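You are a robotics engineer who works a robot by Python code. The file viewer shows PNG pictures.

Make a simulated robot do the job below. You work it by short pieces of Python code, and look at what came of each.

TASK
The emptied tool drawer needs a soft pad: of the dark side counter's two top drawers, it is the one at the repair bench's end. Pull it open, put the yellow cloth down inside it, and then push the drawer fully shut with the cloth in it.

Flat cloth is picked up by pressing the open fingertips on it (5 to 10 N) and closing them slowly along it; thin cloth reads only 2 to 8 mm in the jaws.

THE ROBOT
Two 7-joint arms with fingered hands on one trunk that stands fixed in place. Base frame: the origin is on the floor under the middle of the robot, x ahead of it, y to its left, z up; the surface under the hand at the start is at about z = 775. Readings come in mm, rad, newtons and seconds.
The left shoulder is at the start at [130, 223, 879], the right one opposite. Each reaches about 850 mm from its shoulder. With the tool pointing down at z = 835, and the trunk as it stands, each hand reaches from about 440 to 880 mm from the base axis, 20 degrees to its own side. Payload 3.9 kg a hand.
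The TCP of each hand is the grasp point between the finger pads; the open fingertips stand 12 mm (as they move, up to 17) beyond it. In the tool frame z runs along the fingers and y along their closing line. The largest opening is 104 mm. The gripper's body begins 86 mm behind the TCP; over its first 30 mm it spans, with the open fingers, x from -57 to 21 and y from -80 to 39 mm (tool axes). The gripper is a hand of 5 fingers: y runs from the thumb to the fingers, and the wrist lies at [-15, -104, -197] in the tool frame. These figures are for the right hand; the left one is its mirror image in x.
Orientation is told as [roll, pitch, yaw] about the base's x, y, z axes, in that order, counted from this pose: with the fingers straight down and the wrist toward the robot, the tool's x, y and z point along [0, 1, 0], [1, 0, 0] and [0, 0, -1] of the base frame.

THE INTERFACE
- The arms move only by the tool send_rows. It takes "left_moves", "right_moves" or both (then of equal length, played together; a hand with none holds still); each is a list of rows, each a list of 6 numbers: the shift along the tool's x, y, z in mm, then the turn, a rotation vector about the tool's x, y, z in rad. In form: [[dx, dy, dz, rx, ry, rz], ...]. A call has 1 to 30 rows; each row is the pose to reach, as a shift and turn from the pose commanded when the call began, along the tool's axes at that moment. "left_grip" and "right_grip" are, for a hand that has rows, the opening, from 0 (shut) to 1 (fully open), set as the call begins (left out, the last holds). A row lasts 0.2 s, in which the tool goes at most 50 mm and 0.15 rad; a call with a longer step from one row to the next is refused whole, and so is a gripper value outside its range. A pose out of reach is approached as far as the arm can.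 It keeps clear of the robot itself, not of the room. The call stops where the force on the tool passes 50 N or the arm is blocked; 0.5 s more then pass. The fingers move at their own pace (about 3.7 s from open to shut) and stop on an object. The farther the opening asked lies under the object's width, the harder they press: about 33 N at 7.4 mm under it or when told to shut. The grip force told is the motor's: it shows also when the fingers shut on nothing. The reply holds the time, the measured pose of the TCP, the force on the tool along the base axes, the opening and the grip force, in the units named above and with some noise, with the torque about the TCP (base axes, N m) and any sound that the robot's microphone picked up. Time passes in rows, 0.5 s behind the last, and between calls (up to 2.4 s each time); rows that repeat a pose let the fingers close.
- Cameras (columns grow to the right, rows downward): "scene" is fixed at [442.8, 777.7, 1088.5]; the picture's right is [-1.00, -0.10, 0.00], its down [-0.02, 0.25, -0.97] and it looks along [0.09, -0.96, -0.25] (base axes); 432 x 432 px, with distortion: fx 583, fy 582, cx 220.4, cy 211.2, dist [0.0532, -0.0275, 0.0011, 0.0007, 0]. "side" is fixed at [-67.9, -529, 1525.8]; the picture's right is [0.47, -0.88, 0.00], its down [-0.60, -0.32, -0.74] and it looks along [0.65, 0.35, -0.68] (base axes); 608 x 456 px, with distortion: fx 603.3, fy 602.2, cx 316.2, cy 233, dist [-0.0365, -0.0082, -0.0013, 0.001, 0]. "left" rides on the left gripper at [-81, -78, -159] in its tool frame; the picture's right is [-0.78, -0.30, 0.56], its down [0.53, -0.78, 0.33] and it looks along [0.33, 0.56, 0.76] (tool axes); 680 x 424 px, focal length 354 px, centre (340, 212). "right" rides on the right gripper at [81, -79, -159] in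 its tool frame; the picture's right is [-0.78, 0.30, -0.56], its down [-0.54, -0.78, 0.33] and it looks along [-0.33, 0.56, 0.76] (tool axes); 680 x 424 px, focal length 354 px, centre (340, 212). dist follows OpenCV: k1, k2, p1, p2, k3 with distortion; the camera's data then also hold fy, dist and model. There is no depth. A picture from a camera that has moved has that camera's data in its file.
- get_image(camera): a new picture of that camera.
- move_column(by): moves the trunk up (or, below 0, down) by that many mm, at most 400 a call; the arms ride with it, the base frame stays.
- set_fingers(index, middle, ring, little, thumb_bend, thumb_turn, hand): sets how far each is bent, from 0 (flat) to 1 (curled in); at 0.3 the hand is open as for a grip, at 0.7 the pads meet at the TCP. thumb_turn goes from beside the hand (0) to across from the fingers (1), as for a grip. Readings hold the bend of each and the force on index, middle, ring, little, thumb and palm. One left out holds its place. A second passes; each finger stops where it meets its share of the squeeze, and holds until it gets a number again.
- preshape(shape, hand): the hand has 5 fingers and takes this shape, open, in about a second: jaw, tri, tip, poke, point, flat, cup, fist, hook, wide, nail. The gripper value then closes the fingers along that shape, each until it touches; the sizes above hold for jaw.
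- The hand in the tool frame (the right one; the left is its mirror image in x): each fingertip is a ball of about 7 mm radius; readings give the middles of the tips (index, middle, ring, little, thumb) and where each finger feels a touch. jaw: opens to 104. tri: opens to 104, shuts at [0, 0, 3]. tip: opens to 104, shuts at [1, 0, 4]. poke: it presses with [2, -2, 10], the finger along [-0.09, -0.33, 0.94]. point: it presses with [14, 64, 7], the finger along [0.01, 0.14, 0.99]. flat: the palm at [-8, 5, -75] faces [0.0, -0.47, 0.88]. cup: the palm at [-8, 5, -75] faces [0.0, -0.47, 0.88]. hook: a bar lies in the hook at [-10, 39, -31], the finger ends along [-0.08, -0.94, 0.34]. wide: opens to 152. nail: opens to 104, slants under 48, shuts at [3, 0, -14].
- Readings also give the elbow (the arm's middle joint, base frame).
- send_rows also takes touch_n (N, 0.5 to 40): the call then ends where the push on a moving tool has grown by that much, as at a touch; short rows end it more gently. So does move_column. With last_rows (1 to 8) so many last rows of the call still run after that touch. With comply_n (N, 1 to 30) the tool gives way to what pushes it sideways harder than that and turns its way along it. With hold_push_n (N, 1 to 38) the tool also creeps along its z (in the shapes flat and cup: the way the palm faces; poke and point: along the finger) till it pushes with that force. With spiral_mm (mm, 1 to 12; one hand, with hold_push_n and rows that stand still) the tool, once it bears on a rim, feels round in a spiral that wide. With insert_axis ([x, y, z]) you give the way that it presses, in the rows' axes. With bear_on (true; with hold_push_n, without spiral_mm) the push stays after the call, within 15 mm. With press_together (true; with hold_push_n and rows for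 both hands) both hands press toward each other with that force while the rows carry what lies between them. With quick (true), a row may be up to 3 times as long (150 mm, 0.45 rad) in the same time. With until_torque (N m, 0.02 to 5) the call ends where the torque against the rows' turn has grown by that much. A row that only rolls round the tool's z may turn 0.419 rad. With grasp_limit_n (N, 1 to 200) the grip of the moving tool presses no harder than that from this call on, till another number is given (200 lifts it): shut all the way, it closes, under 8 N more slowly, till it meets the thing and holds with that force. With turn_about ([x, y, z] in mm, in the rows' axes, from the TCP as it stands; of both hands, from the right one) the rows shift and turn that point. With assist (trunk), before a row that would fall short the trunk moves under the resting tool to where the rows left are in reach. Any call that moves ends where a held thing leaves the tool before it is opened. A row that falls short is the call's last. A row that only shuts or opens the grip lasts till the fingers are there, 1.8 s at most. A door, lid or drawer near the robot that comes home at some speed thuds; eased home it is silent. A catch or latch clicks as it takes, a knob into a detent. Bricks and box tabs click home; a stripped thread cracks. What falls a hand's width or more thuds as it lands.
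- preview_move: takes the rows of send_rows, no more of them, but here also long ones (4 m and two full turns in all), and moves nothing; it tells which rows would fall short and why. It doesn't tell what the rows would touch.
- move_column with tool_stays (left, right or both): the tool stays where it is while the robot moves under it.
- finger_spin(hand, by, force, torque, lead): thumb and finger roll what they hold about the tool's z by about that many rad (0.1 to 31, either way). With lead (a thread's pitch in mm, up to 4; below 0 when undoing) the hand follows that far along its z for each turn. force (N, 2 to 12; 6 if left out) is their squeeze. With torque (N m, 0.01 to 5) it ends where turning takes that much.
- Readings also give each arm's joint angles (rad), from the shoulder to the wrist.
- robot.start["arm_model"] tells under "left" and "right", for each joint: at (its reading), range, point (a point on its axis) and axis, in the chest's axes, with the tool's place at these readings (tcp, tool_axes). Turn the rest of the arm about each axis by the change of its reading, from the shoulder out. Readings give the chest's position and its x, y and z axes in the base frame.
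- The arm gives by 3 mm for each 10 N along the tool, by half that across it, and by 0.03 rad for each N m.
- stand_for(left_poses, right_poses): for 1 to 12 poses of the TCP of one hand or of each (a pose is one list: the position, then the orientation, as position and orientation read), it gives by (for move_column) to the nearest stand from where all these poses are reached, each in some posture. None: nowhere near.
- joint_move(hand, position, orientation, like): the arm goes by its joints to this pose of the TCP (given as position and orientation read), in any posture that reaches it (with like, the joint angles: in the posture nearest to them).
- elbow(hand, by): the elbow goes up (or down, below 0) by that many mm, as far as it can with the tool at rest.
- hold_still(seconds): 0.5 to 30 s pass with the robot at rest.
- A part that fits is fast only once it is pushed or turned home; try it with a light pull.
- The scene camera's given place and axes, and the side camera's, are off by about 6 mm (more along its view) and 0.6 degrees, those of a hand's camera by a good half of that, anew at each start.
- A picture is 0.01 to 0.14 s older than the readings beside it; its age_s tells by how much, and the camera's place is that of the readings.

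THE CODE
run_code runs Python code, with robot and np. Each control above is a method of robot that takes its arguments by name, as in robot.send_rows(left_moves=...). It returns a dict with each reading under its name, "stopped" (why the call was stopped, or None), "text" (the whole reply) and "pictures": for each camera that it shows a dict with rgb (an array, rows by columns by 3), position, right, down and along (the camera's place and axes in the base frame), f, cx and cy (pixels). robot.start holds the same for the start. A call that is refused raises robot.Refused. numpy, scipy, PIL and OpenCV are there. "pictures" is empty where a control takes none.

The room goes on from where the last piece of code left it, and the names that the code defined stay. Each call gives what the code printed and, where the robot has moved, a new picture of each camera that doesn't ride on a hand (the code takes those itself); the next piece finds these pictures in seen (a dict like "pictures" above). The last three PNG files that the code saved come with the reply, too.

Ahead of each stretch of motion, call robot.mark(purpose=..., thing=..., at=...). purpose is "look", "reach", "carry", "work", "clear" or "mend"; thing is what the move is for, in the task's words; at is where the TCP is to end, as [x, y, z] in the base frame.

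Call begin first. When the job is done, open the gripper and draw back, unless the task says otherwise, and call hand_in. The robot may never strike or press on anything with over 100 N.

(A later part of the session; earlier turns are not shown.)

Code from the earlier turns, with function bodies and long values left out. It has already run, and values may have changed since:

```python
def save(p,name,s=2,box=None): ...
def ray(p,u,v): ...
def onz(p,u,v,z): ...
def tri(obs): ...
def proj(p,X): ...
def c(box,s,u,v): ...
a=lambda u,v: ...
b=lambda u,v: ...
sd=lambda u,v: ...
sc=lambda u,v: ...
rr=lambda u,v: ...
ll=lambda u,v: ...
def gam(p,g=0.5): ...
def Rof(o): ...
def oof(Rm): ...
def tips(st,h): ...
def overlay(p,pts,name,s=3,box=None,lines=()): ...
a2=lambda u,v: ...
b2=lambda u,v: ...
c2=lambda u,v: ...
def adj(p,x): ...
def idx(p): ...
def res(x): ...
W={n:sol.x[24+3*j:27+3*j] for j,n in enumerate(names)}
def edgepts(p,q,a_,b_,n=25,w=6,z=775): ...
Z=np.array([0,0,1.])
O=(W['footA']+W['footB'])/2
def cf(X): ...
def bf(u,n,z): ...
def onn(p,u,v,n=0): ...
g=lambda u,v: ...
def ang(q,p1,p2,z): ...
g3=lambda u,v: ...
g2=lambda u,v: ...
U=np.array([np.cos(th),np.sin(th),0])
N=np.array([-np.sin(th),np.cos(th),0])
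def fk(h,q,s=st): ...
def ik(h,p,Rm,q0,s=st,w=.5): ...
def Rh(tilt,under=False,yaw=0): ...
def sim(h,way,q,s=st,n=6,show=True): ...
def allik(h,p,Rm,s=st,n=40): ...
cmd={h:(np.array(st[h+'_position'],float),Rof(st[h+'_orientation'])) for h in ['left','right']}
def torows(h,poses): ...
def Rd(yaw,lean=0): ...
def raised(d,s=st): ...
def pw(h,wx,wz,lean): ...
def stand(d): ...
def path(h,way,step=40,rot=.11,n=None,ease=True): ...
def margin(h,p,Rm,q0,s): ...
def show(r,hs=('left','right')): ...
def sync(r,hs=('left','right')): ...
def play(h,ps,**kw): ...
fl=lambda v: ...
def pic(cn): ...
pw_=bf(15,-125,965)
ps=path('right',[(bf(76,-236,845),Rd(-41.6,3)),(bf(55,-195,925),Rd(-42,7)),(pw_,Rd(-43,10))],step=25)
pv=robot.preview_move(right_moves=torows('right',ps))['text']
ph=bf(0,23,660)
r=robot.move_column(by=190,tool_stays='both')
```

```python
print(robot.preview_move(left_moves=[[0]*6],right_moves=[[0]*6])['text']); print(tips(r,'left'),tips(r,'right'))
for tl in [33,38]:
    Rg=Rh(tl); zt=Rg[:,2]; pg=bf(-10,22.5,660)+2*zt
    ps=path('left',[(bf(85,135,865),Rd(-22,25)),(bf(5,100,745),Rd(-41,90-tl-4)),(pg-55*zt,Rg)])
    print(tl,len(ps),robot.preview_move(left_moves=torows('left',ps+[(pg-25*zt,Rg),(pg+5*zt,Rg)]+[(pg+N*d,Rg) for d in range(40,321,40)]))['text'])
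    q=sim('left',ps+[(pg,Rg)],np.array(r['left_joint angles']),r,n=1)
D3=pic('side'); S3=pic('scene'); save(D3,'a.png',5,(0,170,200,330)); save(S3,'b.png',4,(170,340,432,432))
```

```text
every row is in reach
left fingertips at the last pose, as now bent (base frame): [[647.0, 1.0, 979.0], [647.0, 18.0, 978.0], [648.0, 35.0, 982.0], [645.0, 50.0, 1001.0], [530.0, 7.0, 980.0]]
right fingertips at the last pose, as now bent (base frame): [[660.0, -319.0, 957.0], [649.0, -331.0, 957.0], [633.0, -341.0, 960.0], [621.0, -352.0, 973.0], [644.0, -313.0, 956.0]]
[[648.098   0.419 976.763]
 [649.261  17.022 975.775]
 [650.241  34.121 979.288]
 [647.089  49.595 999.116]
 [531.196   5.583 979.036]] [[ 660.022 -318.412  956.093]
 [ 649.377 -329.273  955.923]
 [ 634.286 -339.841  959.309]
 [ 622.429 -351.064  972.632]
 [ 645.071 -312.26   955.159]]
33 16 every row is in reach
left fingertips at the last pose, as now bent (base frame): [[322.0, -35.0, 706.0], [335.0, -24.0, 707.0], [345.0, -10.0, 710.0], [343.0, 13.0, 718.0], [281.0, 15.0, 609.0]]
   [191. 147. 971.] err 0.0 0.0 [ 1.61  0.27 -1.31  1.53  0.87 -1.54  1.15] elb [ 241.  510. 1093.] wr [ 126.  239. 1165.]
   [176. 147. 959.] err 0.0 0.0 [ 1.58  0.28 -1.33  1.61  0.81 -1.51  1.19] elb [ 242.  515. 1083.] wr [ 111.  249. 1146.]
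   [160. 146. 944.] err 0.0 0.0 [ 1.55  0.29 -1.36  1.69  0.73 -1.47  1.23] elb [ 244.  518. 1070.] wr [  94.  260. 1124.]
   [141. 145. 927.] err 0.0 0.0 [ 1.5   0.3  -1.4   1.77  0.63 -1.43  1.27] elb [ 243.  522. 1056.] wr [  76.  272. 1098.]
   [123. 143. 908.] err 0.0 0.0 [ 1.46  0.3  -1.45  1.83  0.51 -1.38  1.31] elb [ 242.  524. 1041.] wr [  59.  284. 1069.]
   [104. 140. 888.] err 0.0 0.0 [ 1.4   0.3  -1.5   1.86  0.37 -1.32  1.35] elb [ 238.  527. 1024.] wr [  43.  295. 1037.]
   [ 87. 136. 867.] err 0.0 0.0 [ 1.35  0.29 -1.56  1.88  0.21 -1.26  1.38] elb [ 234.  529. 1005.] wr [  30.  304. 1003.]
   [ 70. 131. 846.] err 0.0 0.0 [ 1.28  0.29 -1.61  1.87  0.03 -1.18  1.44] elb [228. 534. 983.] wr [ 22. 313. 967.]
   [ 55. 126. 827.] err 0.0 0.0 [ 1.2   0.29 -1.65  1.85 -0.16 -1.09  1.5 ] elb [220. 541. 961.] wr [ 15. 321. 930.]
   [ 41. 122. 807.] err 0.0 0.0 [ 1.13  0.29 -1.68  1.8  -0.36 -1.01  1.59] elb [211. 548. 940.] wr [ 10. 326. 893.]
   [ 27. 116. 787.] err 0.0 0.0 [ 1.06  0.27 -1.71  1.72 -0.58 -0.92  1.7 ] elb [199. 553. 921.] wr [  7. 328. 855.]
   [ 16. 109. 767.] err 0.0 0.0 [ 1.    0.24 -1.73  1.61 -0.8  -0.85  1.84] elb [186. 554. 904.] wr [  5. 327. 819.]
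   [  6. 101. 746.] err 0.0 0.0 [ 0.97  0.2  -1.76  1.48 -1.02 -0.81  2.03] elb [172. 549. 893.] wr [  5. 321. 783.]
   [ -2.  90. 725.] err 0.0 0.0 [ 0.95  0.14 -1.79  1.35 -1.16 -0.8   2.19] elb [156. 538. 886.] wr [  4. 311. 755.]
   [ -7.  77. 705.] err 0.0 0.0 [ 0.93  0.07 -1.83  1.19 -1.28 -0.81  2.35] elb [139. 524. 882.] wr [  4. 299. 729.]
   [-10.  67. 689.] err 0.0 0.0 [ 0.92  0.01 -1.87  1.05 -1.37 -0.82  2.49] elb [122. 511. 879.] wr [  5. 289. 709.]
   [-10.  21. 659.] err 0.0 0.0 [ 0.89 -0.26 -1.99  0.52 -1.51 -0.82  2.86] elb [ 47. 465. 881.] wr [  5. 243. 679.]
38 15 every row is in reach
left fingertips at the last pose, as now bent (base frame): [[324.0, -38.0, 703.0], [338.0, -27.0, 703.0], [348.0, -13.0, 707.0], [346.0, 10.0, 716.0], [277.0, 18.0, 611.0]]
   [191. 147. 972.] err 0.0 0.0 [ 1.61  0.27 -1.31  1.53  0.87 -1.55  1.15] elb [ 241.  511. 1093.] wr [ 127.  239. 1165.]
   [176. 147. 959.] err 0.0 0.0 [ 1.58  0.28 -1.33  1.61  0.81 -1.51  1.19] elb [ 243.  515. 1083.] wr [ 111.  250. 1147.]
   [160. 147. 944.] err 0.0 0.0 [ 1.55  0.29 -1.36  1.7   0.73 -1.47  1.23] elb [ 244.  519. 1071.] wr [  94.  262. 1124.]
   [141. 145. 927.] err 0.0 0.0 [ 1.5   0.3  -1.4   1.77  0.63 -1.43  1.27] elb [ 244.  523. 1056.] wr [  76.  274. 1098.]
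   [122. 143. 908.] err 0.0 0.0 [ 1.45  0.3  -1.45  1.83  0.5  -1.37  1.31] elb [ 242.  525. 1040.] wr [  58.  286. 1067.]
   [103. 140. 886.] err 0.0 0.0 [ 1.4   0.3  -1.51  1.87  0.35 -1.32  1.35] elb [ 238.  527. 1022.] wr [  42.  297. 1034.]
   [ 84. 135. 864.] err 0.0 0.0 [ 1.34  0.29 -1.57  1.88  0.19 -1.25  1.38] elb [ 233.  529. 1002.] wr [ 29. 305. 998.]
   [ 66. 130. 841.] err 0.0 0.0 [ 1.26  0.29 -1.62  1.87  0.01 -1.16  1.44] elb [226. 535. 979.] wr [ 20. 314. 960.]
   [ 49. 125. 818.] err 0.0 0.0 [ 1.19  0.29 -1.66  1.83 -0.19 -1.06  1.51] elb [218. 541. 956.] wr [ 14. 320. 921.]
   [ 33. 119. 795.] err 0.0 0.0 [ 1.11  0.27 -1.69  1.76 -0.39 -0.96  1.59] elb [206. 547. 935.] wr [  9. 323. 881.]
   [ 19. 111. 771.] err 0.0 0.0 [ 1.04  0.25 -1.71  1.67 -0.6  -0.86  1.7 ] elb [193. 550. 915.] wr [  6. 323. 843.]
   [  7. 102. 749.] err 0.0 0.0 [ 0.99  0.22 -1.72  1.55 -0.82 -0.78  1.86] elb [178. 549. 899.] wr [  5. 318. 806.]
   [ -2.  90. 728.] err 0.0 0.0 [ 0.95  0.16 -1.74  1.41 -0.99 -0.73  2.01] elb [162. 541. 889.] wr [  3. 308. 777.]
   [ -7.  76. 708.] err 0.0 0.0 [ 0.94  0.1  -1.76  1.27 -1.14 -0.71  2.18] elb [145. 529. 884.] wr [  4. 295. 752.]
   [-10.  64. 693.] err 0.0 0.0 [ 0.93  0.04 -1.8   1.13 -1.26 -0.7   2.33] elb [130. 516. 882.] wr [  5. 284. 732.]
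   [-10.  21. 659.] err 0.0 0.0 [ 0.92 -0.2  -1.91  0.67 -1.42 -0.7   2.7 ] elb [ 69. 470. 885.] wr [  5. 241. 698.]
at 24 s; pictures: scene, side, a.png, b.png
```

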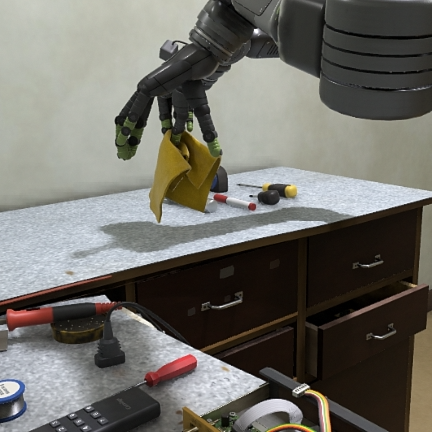

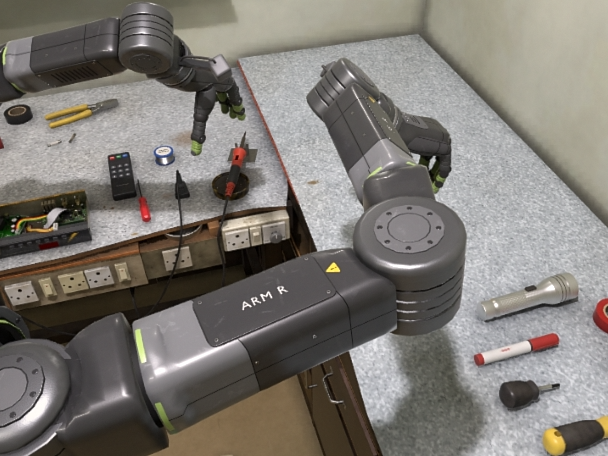

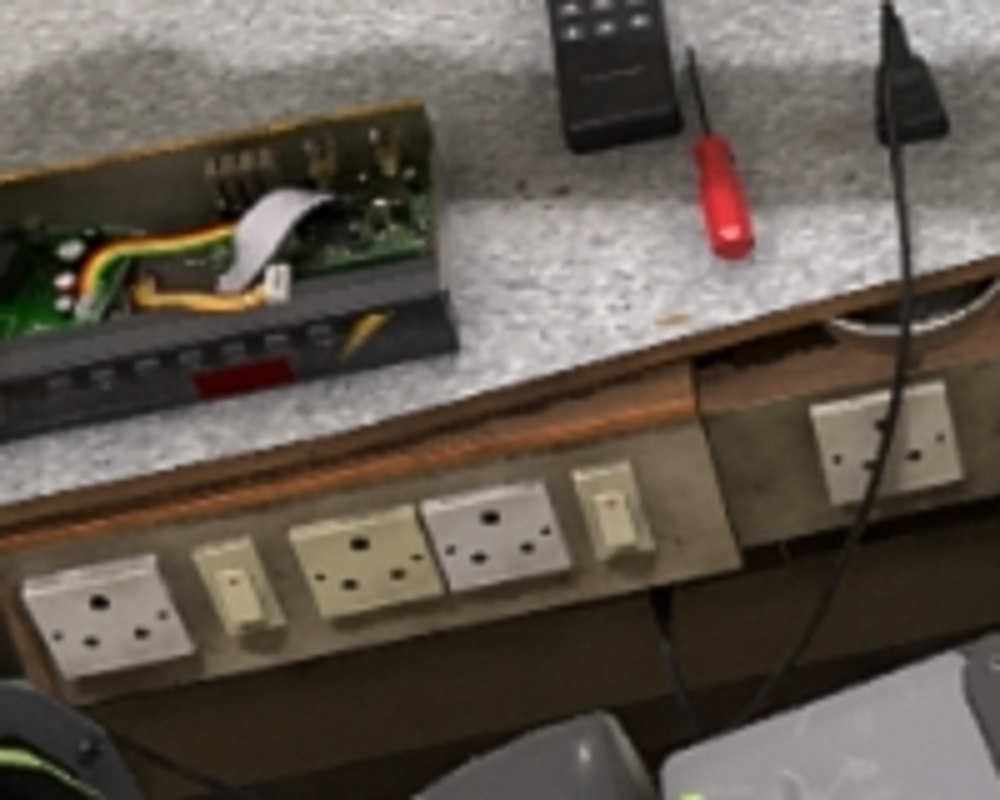

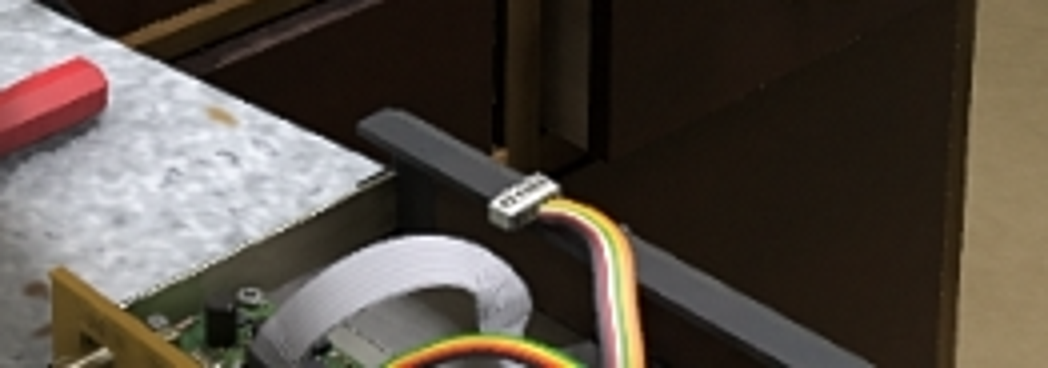

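```python
tl=36; Rg=Rh(tl); zt=Rg[:,2]; pg=bf(-10,22.5,660)+2*zt
ps=path('left',[(bf(85,135,865),Rd(-22,25)),(bf(5,95,742),Rd(-41,90-tl-4)),(pg-42*zt,Rg)])
r=play('left',ps,left_grip=.22); show(r,['right']); print(r['left_fingertips']); print(cf(tips(r,'left')))
L3=pic('left'); S3=pic('scene')
H=[W[k] for k in ['footA','barA','barB','footB']]
overlay(gam(L3,.65),H+list(tips(r,'left')),'a.png',2); overlay(gam(S3,.6),H+list(tips(r,'left')),'b.png',7,(170,230,330,350))
```

```text
t 28.5 stopped None chest [0.1, -0.8, 1110.4] [ 0.995  0.    -0.1  ]
left tcp [-10.4  55.3 685.2] ori [  0.4 -53.9 -45. ] F(u,n,z) [ 0.4 -0.5  0. ] gap 23.2 gf 0.1 [0.0, 0.0, 0.0, 0.1, 0.0, 0.0]
    q [0.892, -0.005, -1.773, 1.026, -1.384, -0.712, 2.433] elb [116. 514. 874.]
{"left joints allow a turn about the tool's z of": [2.094, -1.222]}
t 28.5 stopped None chest [0.1, -0.8, 1110.4] [ 0.995  0.    -0.1  ]
right tcp [  15.5 -126.6  961.1] ori [  0.1 -10.  -42.6] F(u,n,z) [ 0.1  0.  -0.3] gap 0.3 gf 32.7 [0.1, 0.0, 0.0, 0.0, 0.1, 0.0]
    q [1.808, 0.71, -1.691, 1.436, 0.857, -1.48, 1.51] elb [-305.   53. 1141.]
{"left joints allow a turn about the tool's z of": [2.094, -1.222]}
[[-5.5, 18.6, 4.3], [10.7, 19.0, 3.0], [27.1, 19.0, 0.2], [43.1, 21.2, -12.0], [-0.4, -19.1, 3.2]]
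[[-15.831  40.842 697.662]
 [  0.36   41.737 698.818]
 [ 16.741  44.081 700.538]
 [ 32.661  52.717 709.575]
 [-10.725  63.991 667.887]]
at 29 s; pictures: scene, side, a.png, b.png
```

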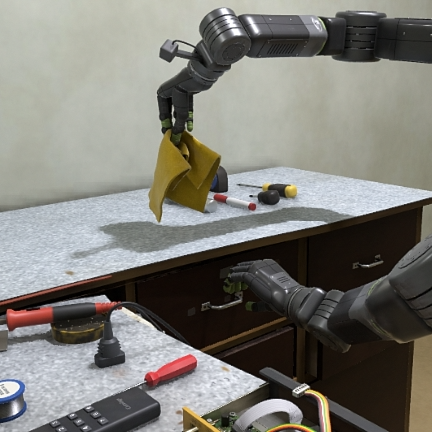

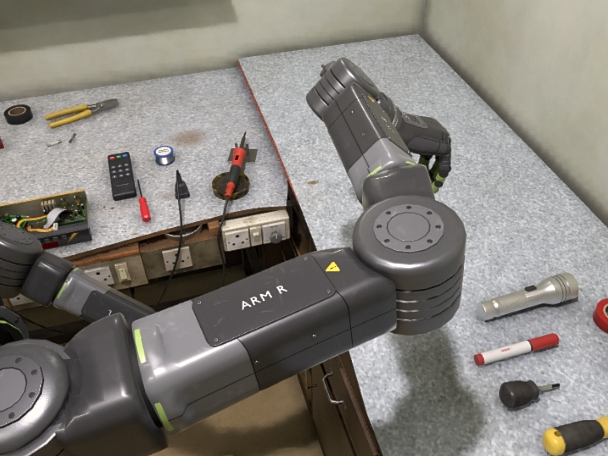

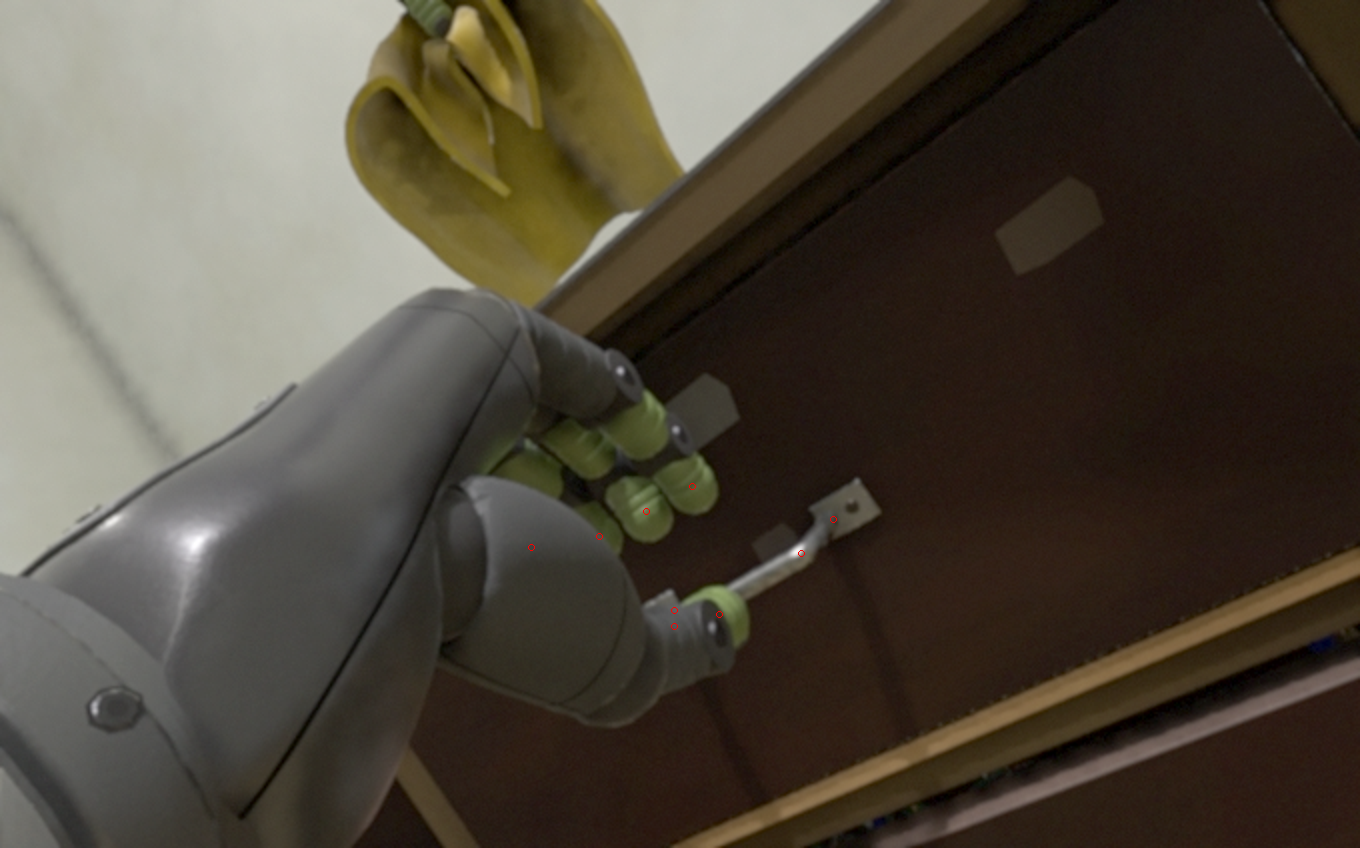

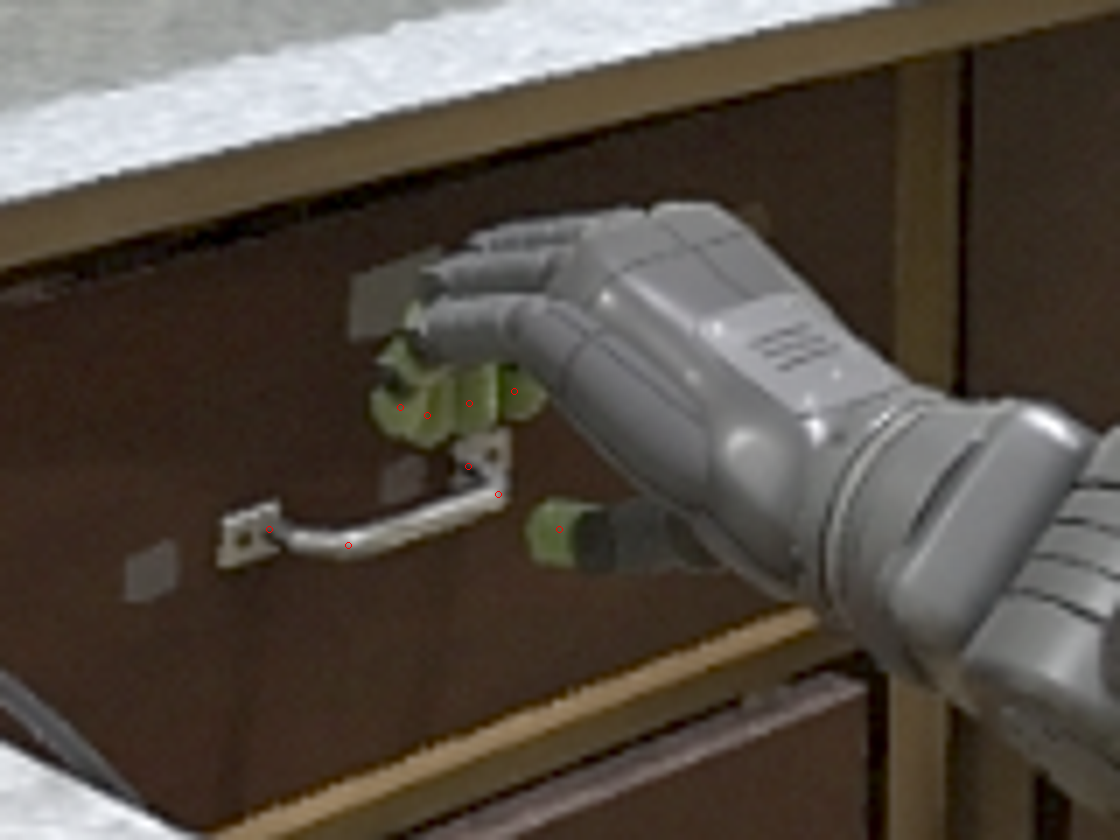

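```python
p0=cmd['left'][0]; p1=pg-1.0*zt-1.5*Rg[:,1]
r=play('left',[(p0+(p1-p0)*t,Rg) for t in np.linspace(0,1,10)[1:]],touch_n=4); print(cf(tips(r,'left')))
if np.linalg.norm(np.array(r['left_position'])-p1)<5:
    if not r['stopped']: cmd['left']=(p1,Rg)
    r=play('left',[cmd['left']],left_grip=0); print(cf(tips(r,'left')))
L3=pic('left'); S3=pic('scene')
overlay(gam(L3,.65),H,'a.png',4,(230,170,480,350)); overlay(gam(S3,.6),H,'b.png',7,(170,230,330,350))
```

```text
t 31.0 stopped None chest [0.2, -1.2, 1110.0] [ 0.995  0.    -0.1  ]
left tcp [-10.   23.7 659.6] ori [  0.5 -54.1 -45. ] F(u,n,z) [-0.5  0.9  0.1] gap 23.2 gf 0.1 [0.1, 0.1, 0.0, 0.0, 0.0, 0.1]
    q [0.826, -0.173, -1.677, 0.668, -1.703, -0.658, 2.719] elb [ 58. 487. 869.]
{"left joints allow a turn about the tool's z of": [1.571, -0.524]}
[[-15.473   9.28  672.116]
 [  0.716  10.193 673.279]
 [ 17.095  12.557 674.998]
 [ 33.002  21.241 684.011]
 [-10.368  32.314 642.252]]
t 32.7 stopped None chest [3.8, -3.0, 1109.8] [ 0.995  0.    -0.103]
left tcp [-10.1  23.4 652.6] ori [  0.9 -53.3 -45.4] F(u,n,z) [ 0.2 -4.7 -7.7] gap 2.3 gf 33.1 [14.3, 0.0, 2.5, 2.9, 28.1, 0.1]
    q [0.822, -0.18, -1.686, 0.648, -1.709, -0.658, 2.728] elb [ 57. 488. 866.]
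{'left_mean force': [1.31, -1.34, -0.34], 'left_touch': [[-6.7, 6.1, -6.5], None, [27.3, 4.9, -7.3], [41.4, 10.2, -4.7], [-1.3, 0.8, -5.7]], 'right_mean force': [-0.01, 0.06, -0.24], "left joints allow a turn about the tool's z of": [1.571, -0.524]}
[[-15.443  19.662 654.883]
 [  0.354  21.163 654.469]
 [ 16.718  20.225 658.849]
 [ 32.597  28.358 667.111]
 [-11.943  23.114 652.984]]
at 33 s; pictures: scene, side, a.png, b.png
```

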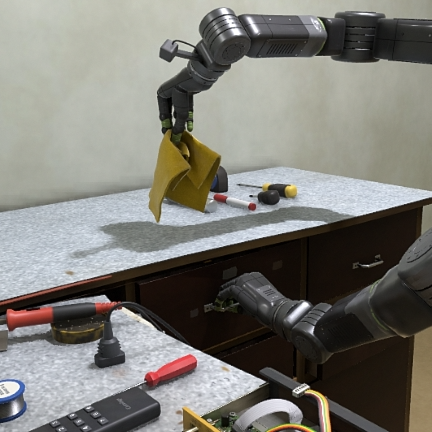

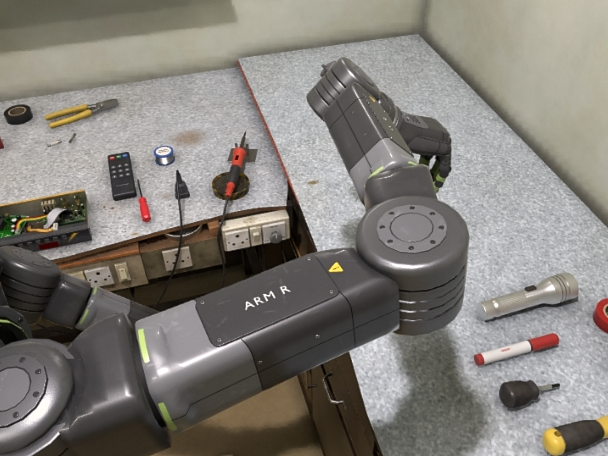

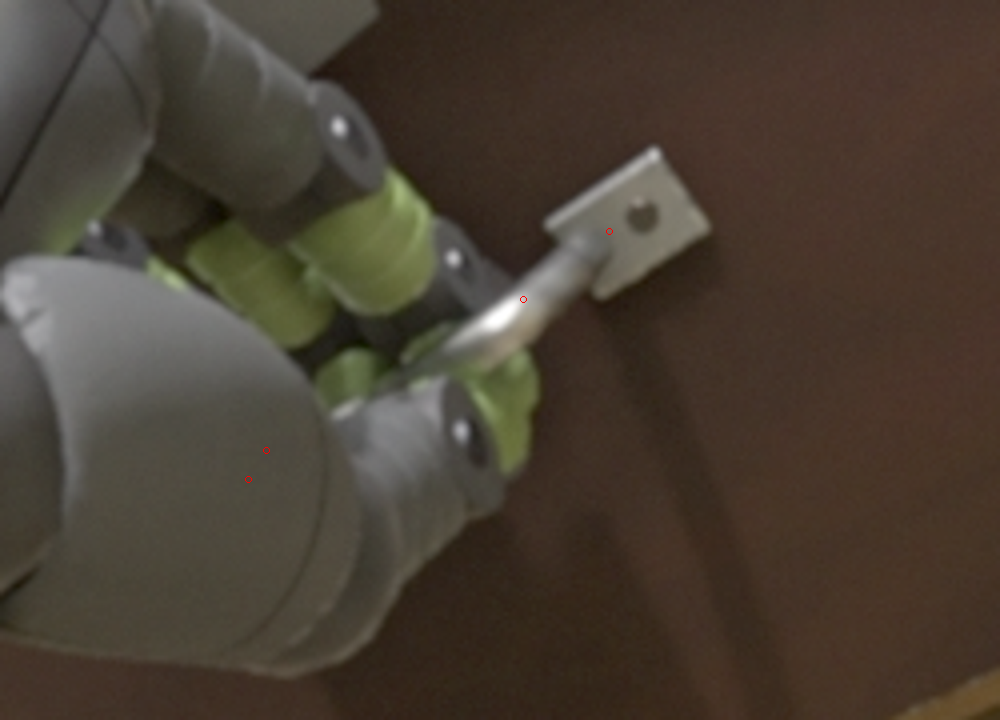

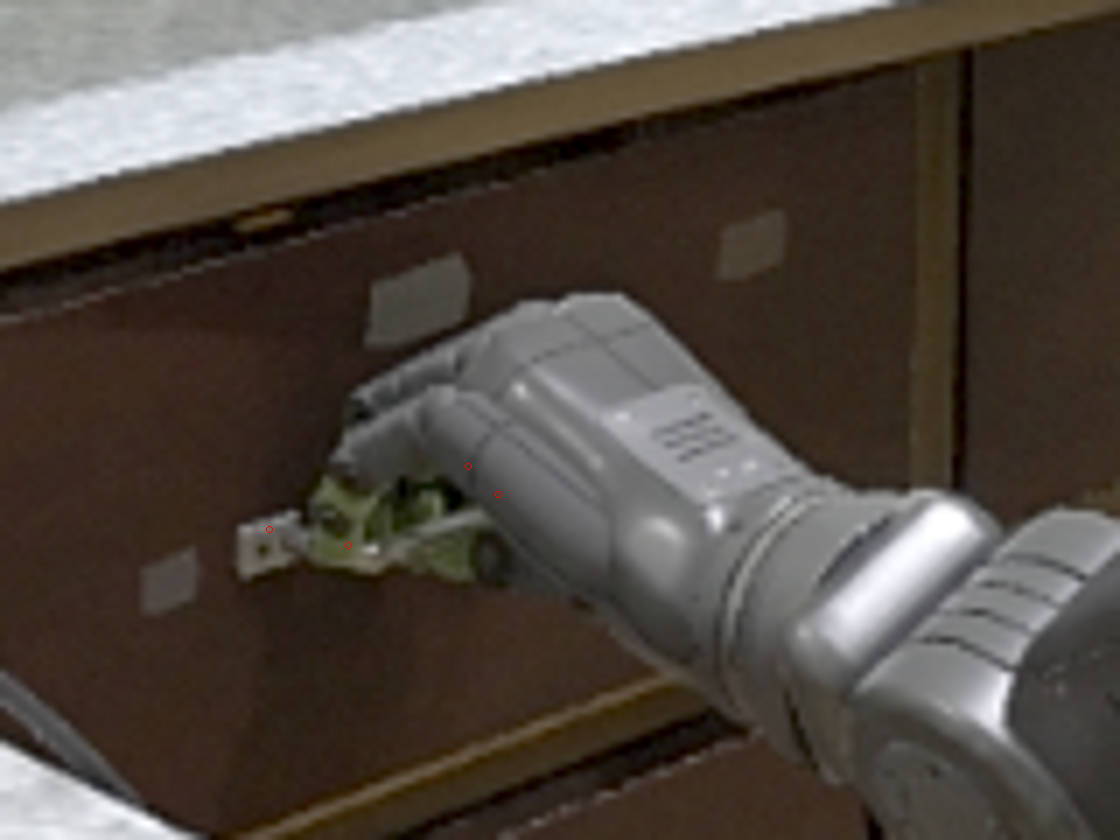

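```python
robot.mark(purpose='work',thing='top drawer at the bench end',at=fl(bf(-10,300,657)))
def ease(n,k=.7):
    t=np.arange(1,n+1)/n; return (1-k)*t+k*(3*t**2-2*t**3)
p0=cmd['left'][0]
r=play('left',[(p0+N*165*t,Rg) for t in ease(14)],comply_n=8); print(r['left_ft_torque'])
L3=pic('left'); S3=pic('scene')
save(gam(L3,.65),'a.png',1.6); save(gam(S3,.6),'b.png',4,(110,210,432,432))
```

```text
t 36.1 stopped None chest [1.4, -1.1, 1110.1] [ 0.995  0.    -0.102]
left tcp [ -9.1 189.  652.6] ori [  0.7 -53.5 -45.4] F(u,n,z) [ 0.8 -4.7 -7.4] gap 1.2 gf 33.0 [0.1, 0.0, 2.8, 2.2, 32.6, 0.0]
    q [0.616, 0.332, -1.609, 1.417, -1.606, -0.71, 2.286] elb [139. 645. 832.]
{'left_touch': [None, None, [27.7, 5.0, -5.5], [42.2, 7.8, -5.1], [0.0, 1.4, -4.1]], "left joints allow a turn about the tool's z of": [4.712, -1.92]}
[0.04, -0.09, 0.02]
at 36 s; pictures: scene, side, a.png, b.png
```

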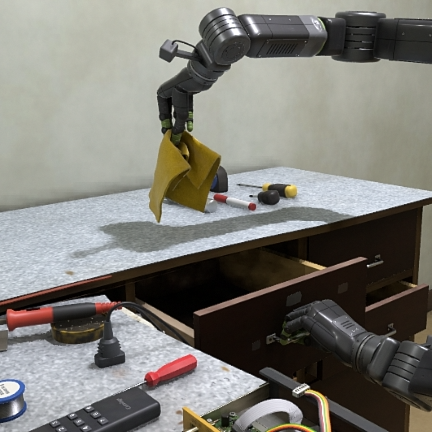

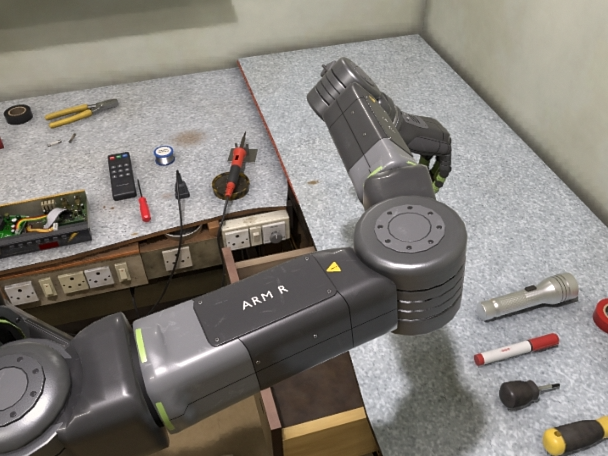

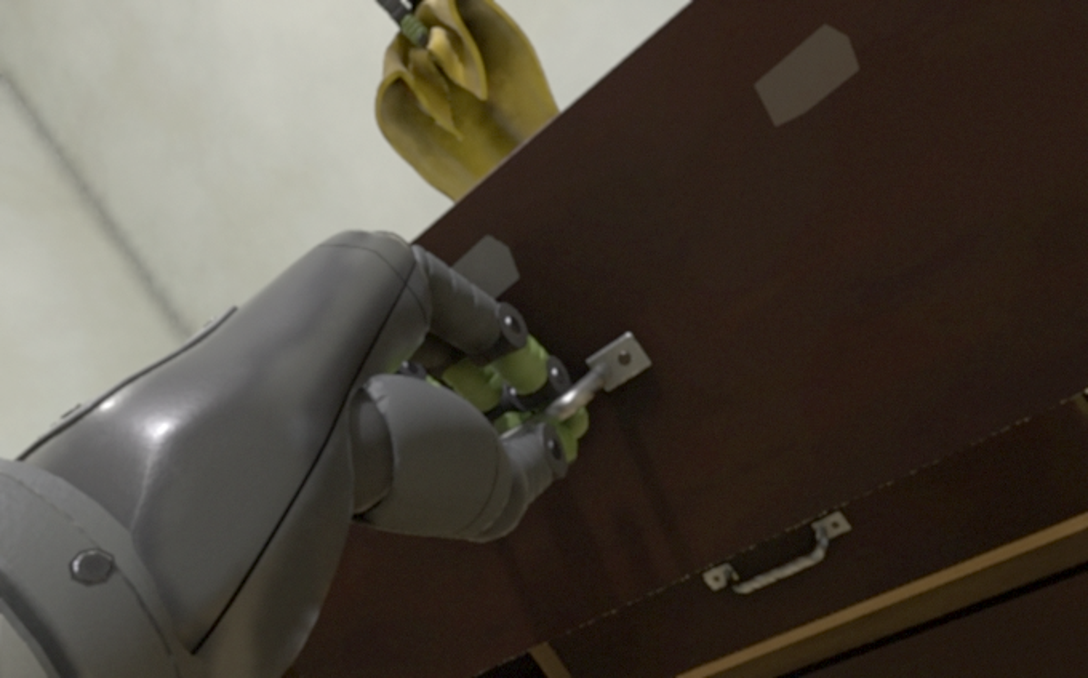

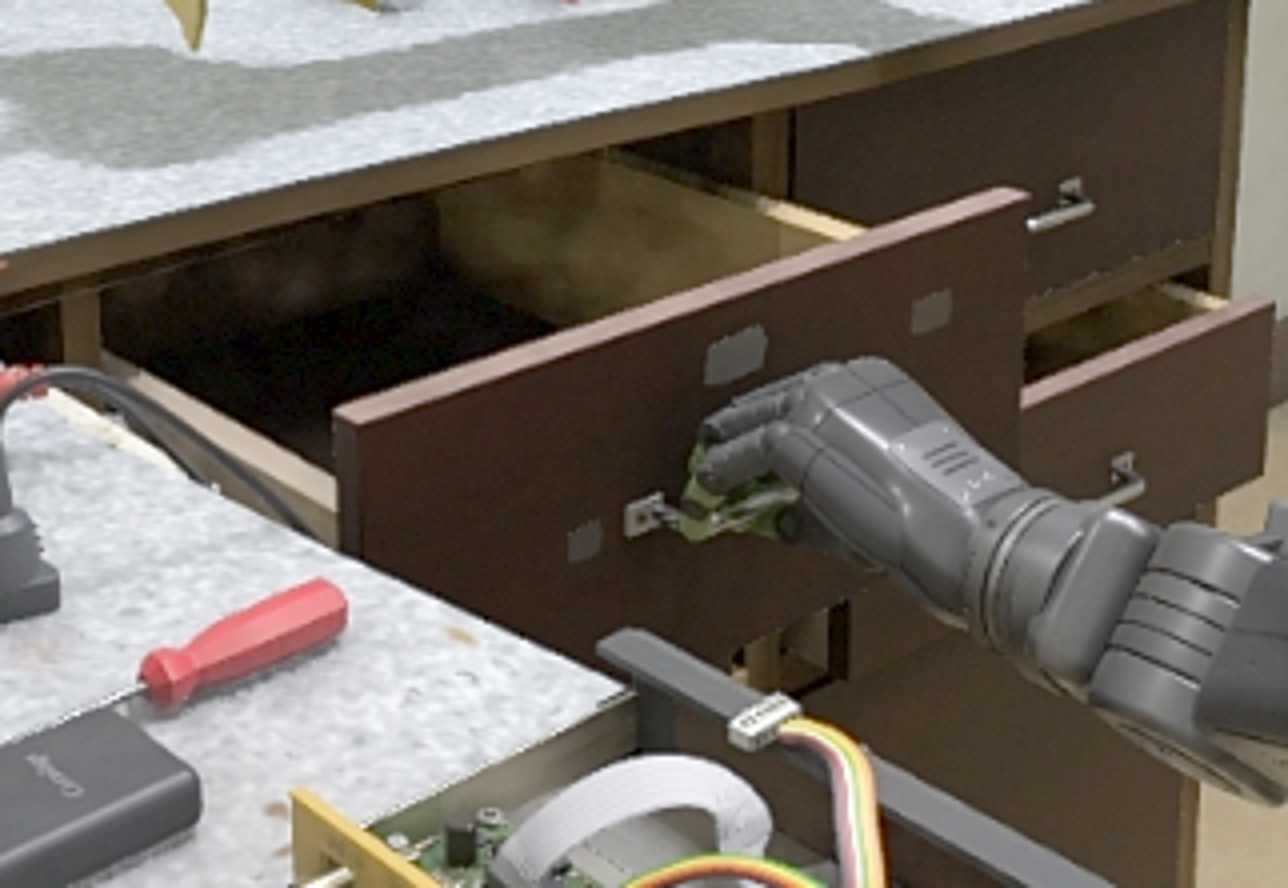

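```python
def onu(p,u,v,uu):
    o,r_=ray(p,u,v); return o+r_*(uu-(o-O)@U)/(r_@U)
print('back corner',cf(onu(S3,*g(440,255),-178)),cf(onu(S3,*g(436,200),-178)))
print('side top',cf(onu(S3,*g(610,152),-178)),cf(onu(S3,*g(840,238),-178)))
print('front top',[cf(onz(S3,*g(*uv),741)).round() for uv in [(335,408),(358,420),(1000,187),(1028,198)]])
D3=pic('side')
print('side view',[cf(onz(D3,*uv,z_)).round() for uv,z_ in [((0,270),750),((0,240),790),((283,428),592),((363,407),592)]])
p0=cmd['left'][0]
q=sim('left',[(p0+N*60,Rg),(p0+N*120,Rg)],np.array(r['left_joint angles']),r)
print(robot.preview_move(left_moves=torows('left',[(p0+N*d,cmd['left'][1]) for d in (0,30,60,90,120)]))['text']); print(tips(r,'left')+120*N)
B=[bf(190,290,741),bf(-195,290,741),bf(-195,290,581),bf(190,290,581),bf(190,290,741)]
overlay(gam(D3,.7),[r['left_elbow'],r['chest position']],'a.png',2,None,[B])
```

```text
back corner [-178.    -229.873  606.566] [-178.    -232.771  640.467]
side top [-178.     -81.682  706.468] [-178.      81.406  701.606]
front top [array([180., 154., 741.]), array([180., 168., 741.]), array([-203.,  156.,  741.]), array([-199.,  174.,  741.])]
side view [array([233., 565., 750.]), array([267., 554., 790.]), array([-126.,  140.,  592.]), array([-128.,   -4.,  592.])]
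   [ -9. 249. 653.] err 0.0 0.0 [ 0.56  0.47 -1.65  1.55 -1.66 -0.77  2.29] elb [152. 688. 836.] wr [  6. 470. 684.]
   [ -9. 309. 653.] err 0.0 0.0 [ 0.51  0.6  -1.69  1.67 -1.72 -0.84  2.3 ] elb [163. 732. 847.] wr [  6. 530. 684.]
every row is in reach
left fingertips at the last pose, as now bent (base frame): [[324.0, -38.0, 660.0], [334.0, -24.0, 660.0], [347.0, -11.0, 664.0], [352.0, 6.0, 670.0], [325.0, -29.0, 657.0]]
[[325.136 -37.949 654.583]
 [335.078 -23.438 654.448]
 [347.315 -11.242 657.872]
 [352.958   5.499 664.761]
 [325.915 -29.105 651.499]]
at 36 s; pictures: scene, side, a.png
```

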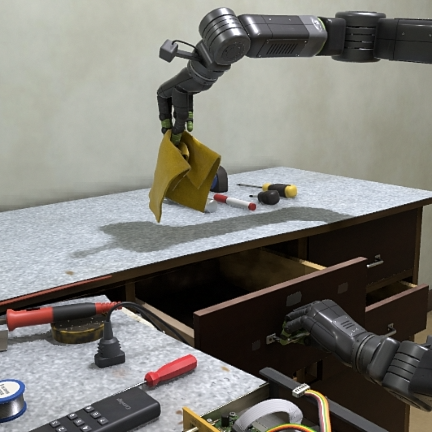

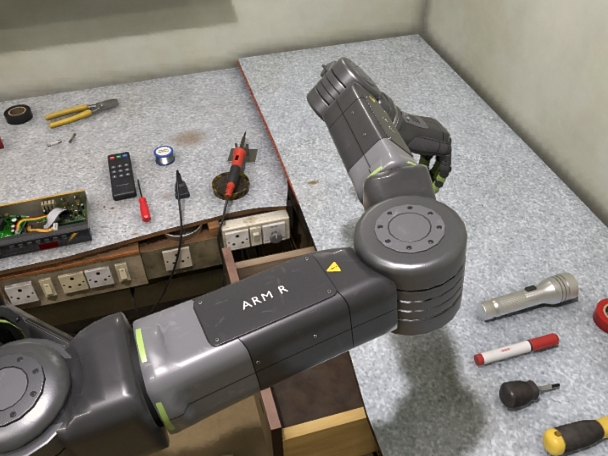

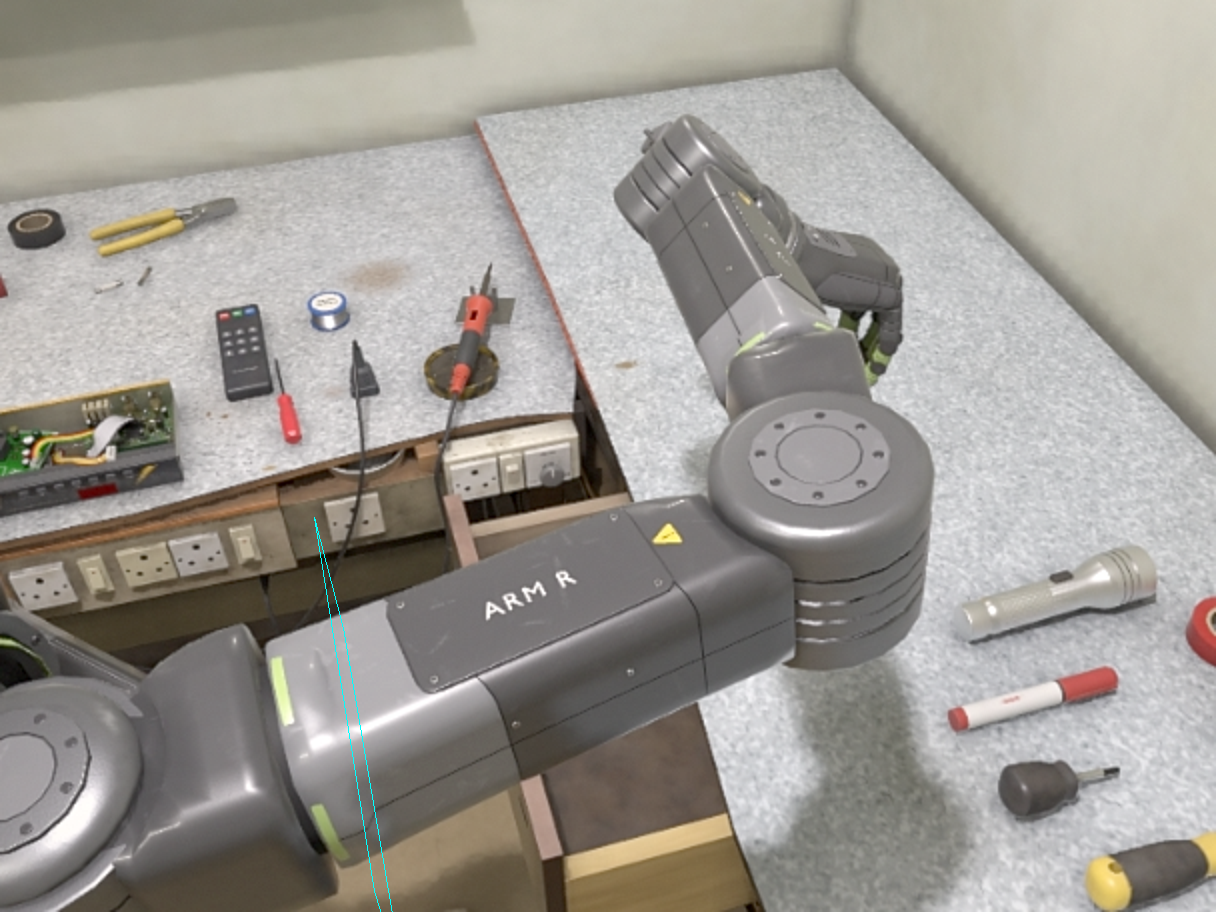

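```python
cmd['left']=(bf(-9.5,189.5,658),Rg); p0=cmd['left'][0]
r=play('left',[(p0+N*112*t-Z*2*t,Rg) for t in np.linspace(0,1,24)[1:]],comply_n=8,touch_n=9); print(r['left_ft_torque'])
L3=pic('left'); S3=pic('scene'); D3=pic('side')
save(gam(L3,.65),'a.png',1.6); save(gam(S3,.6),'b.png',2.5)
```

```text
t 41.1 stopped None chest [1.6, -0.0, 1110.5] [ 0.995  0.    -0.101]
left tcp [ -9.7 300.5 652.1] ori [  0.6 -53.5 -45.1] F(u,n,z) [ 0.7 -4.2 -6. ] gap 1.2 gf 33.2 [0.1, 0.0, 2.8, 1.9, 31.9, 0.0]
    q [0.503, 0.583, -1.667, 1.662, -1.71, -0.82, 2.276] elb [159. 729. 846.]
{'left_touch': [None, None, [27.9, 6.1, -7.7], [42.0, 7.9, -4.8], [-0.5, 1.6, -4.0]], "left joints allow a turn about the tool's z of": [4.538, -2.793]}
[-0.01, -0.05, 0.01]
at 41 s; pictures: scene, side, a.png, b.png
```

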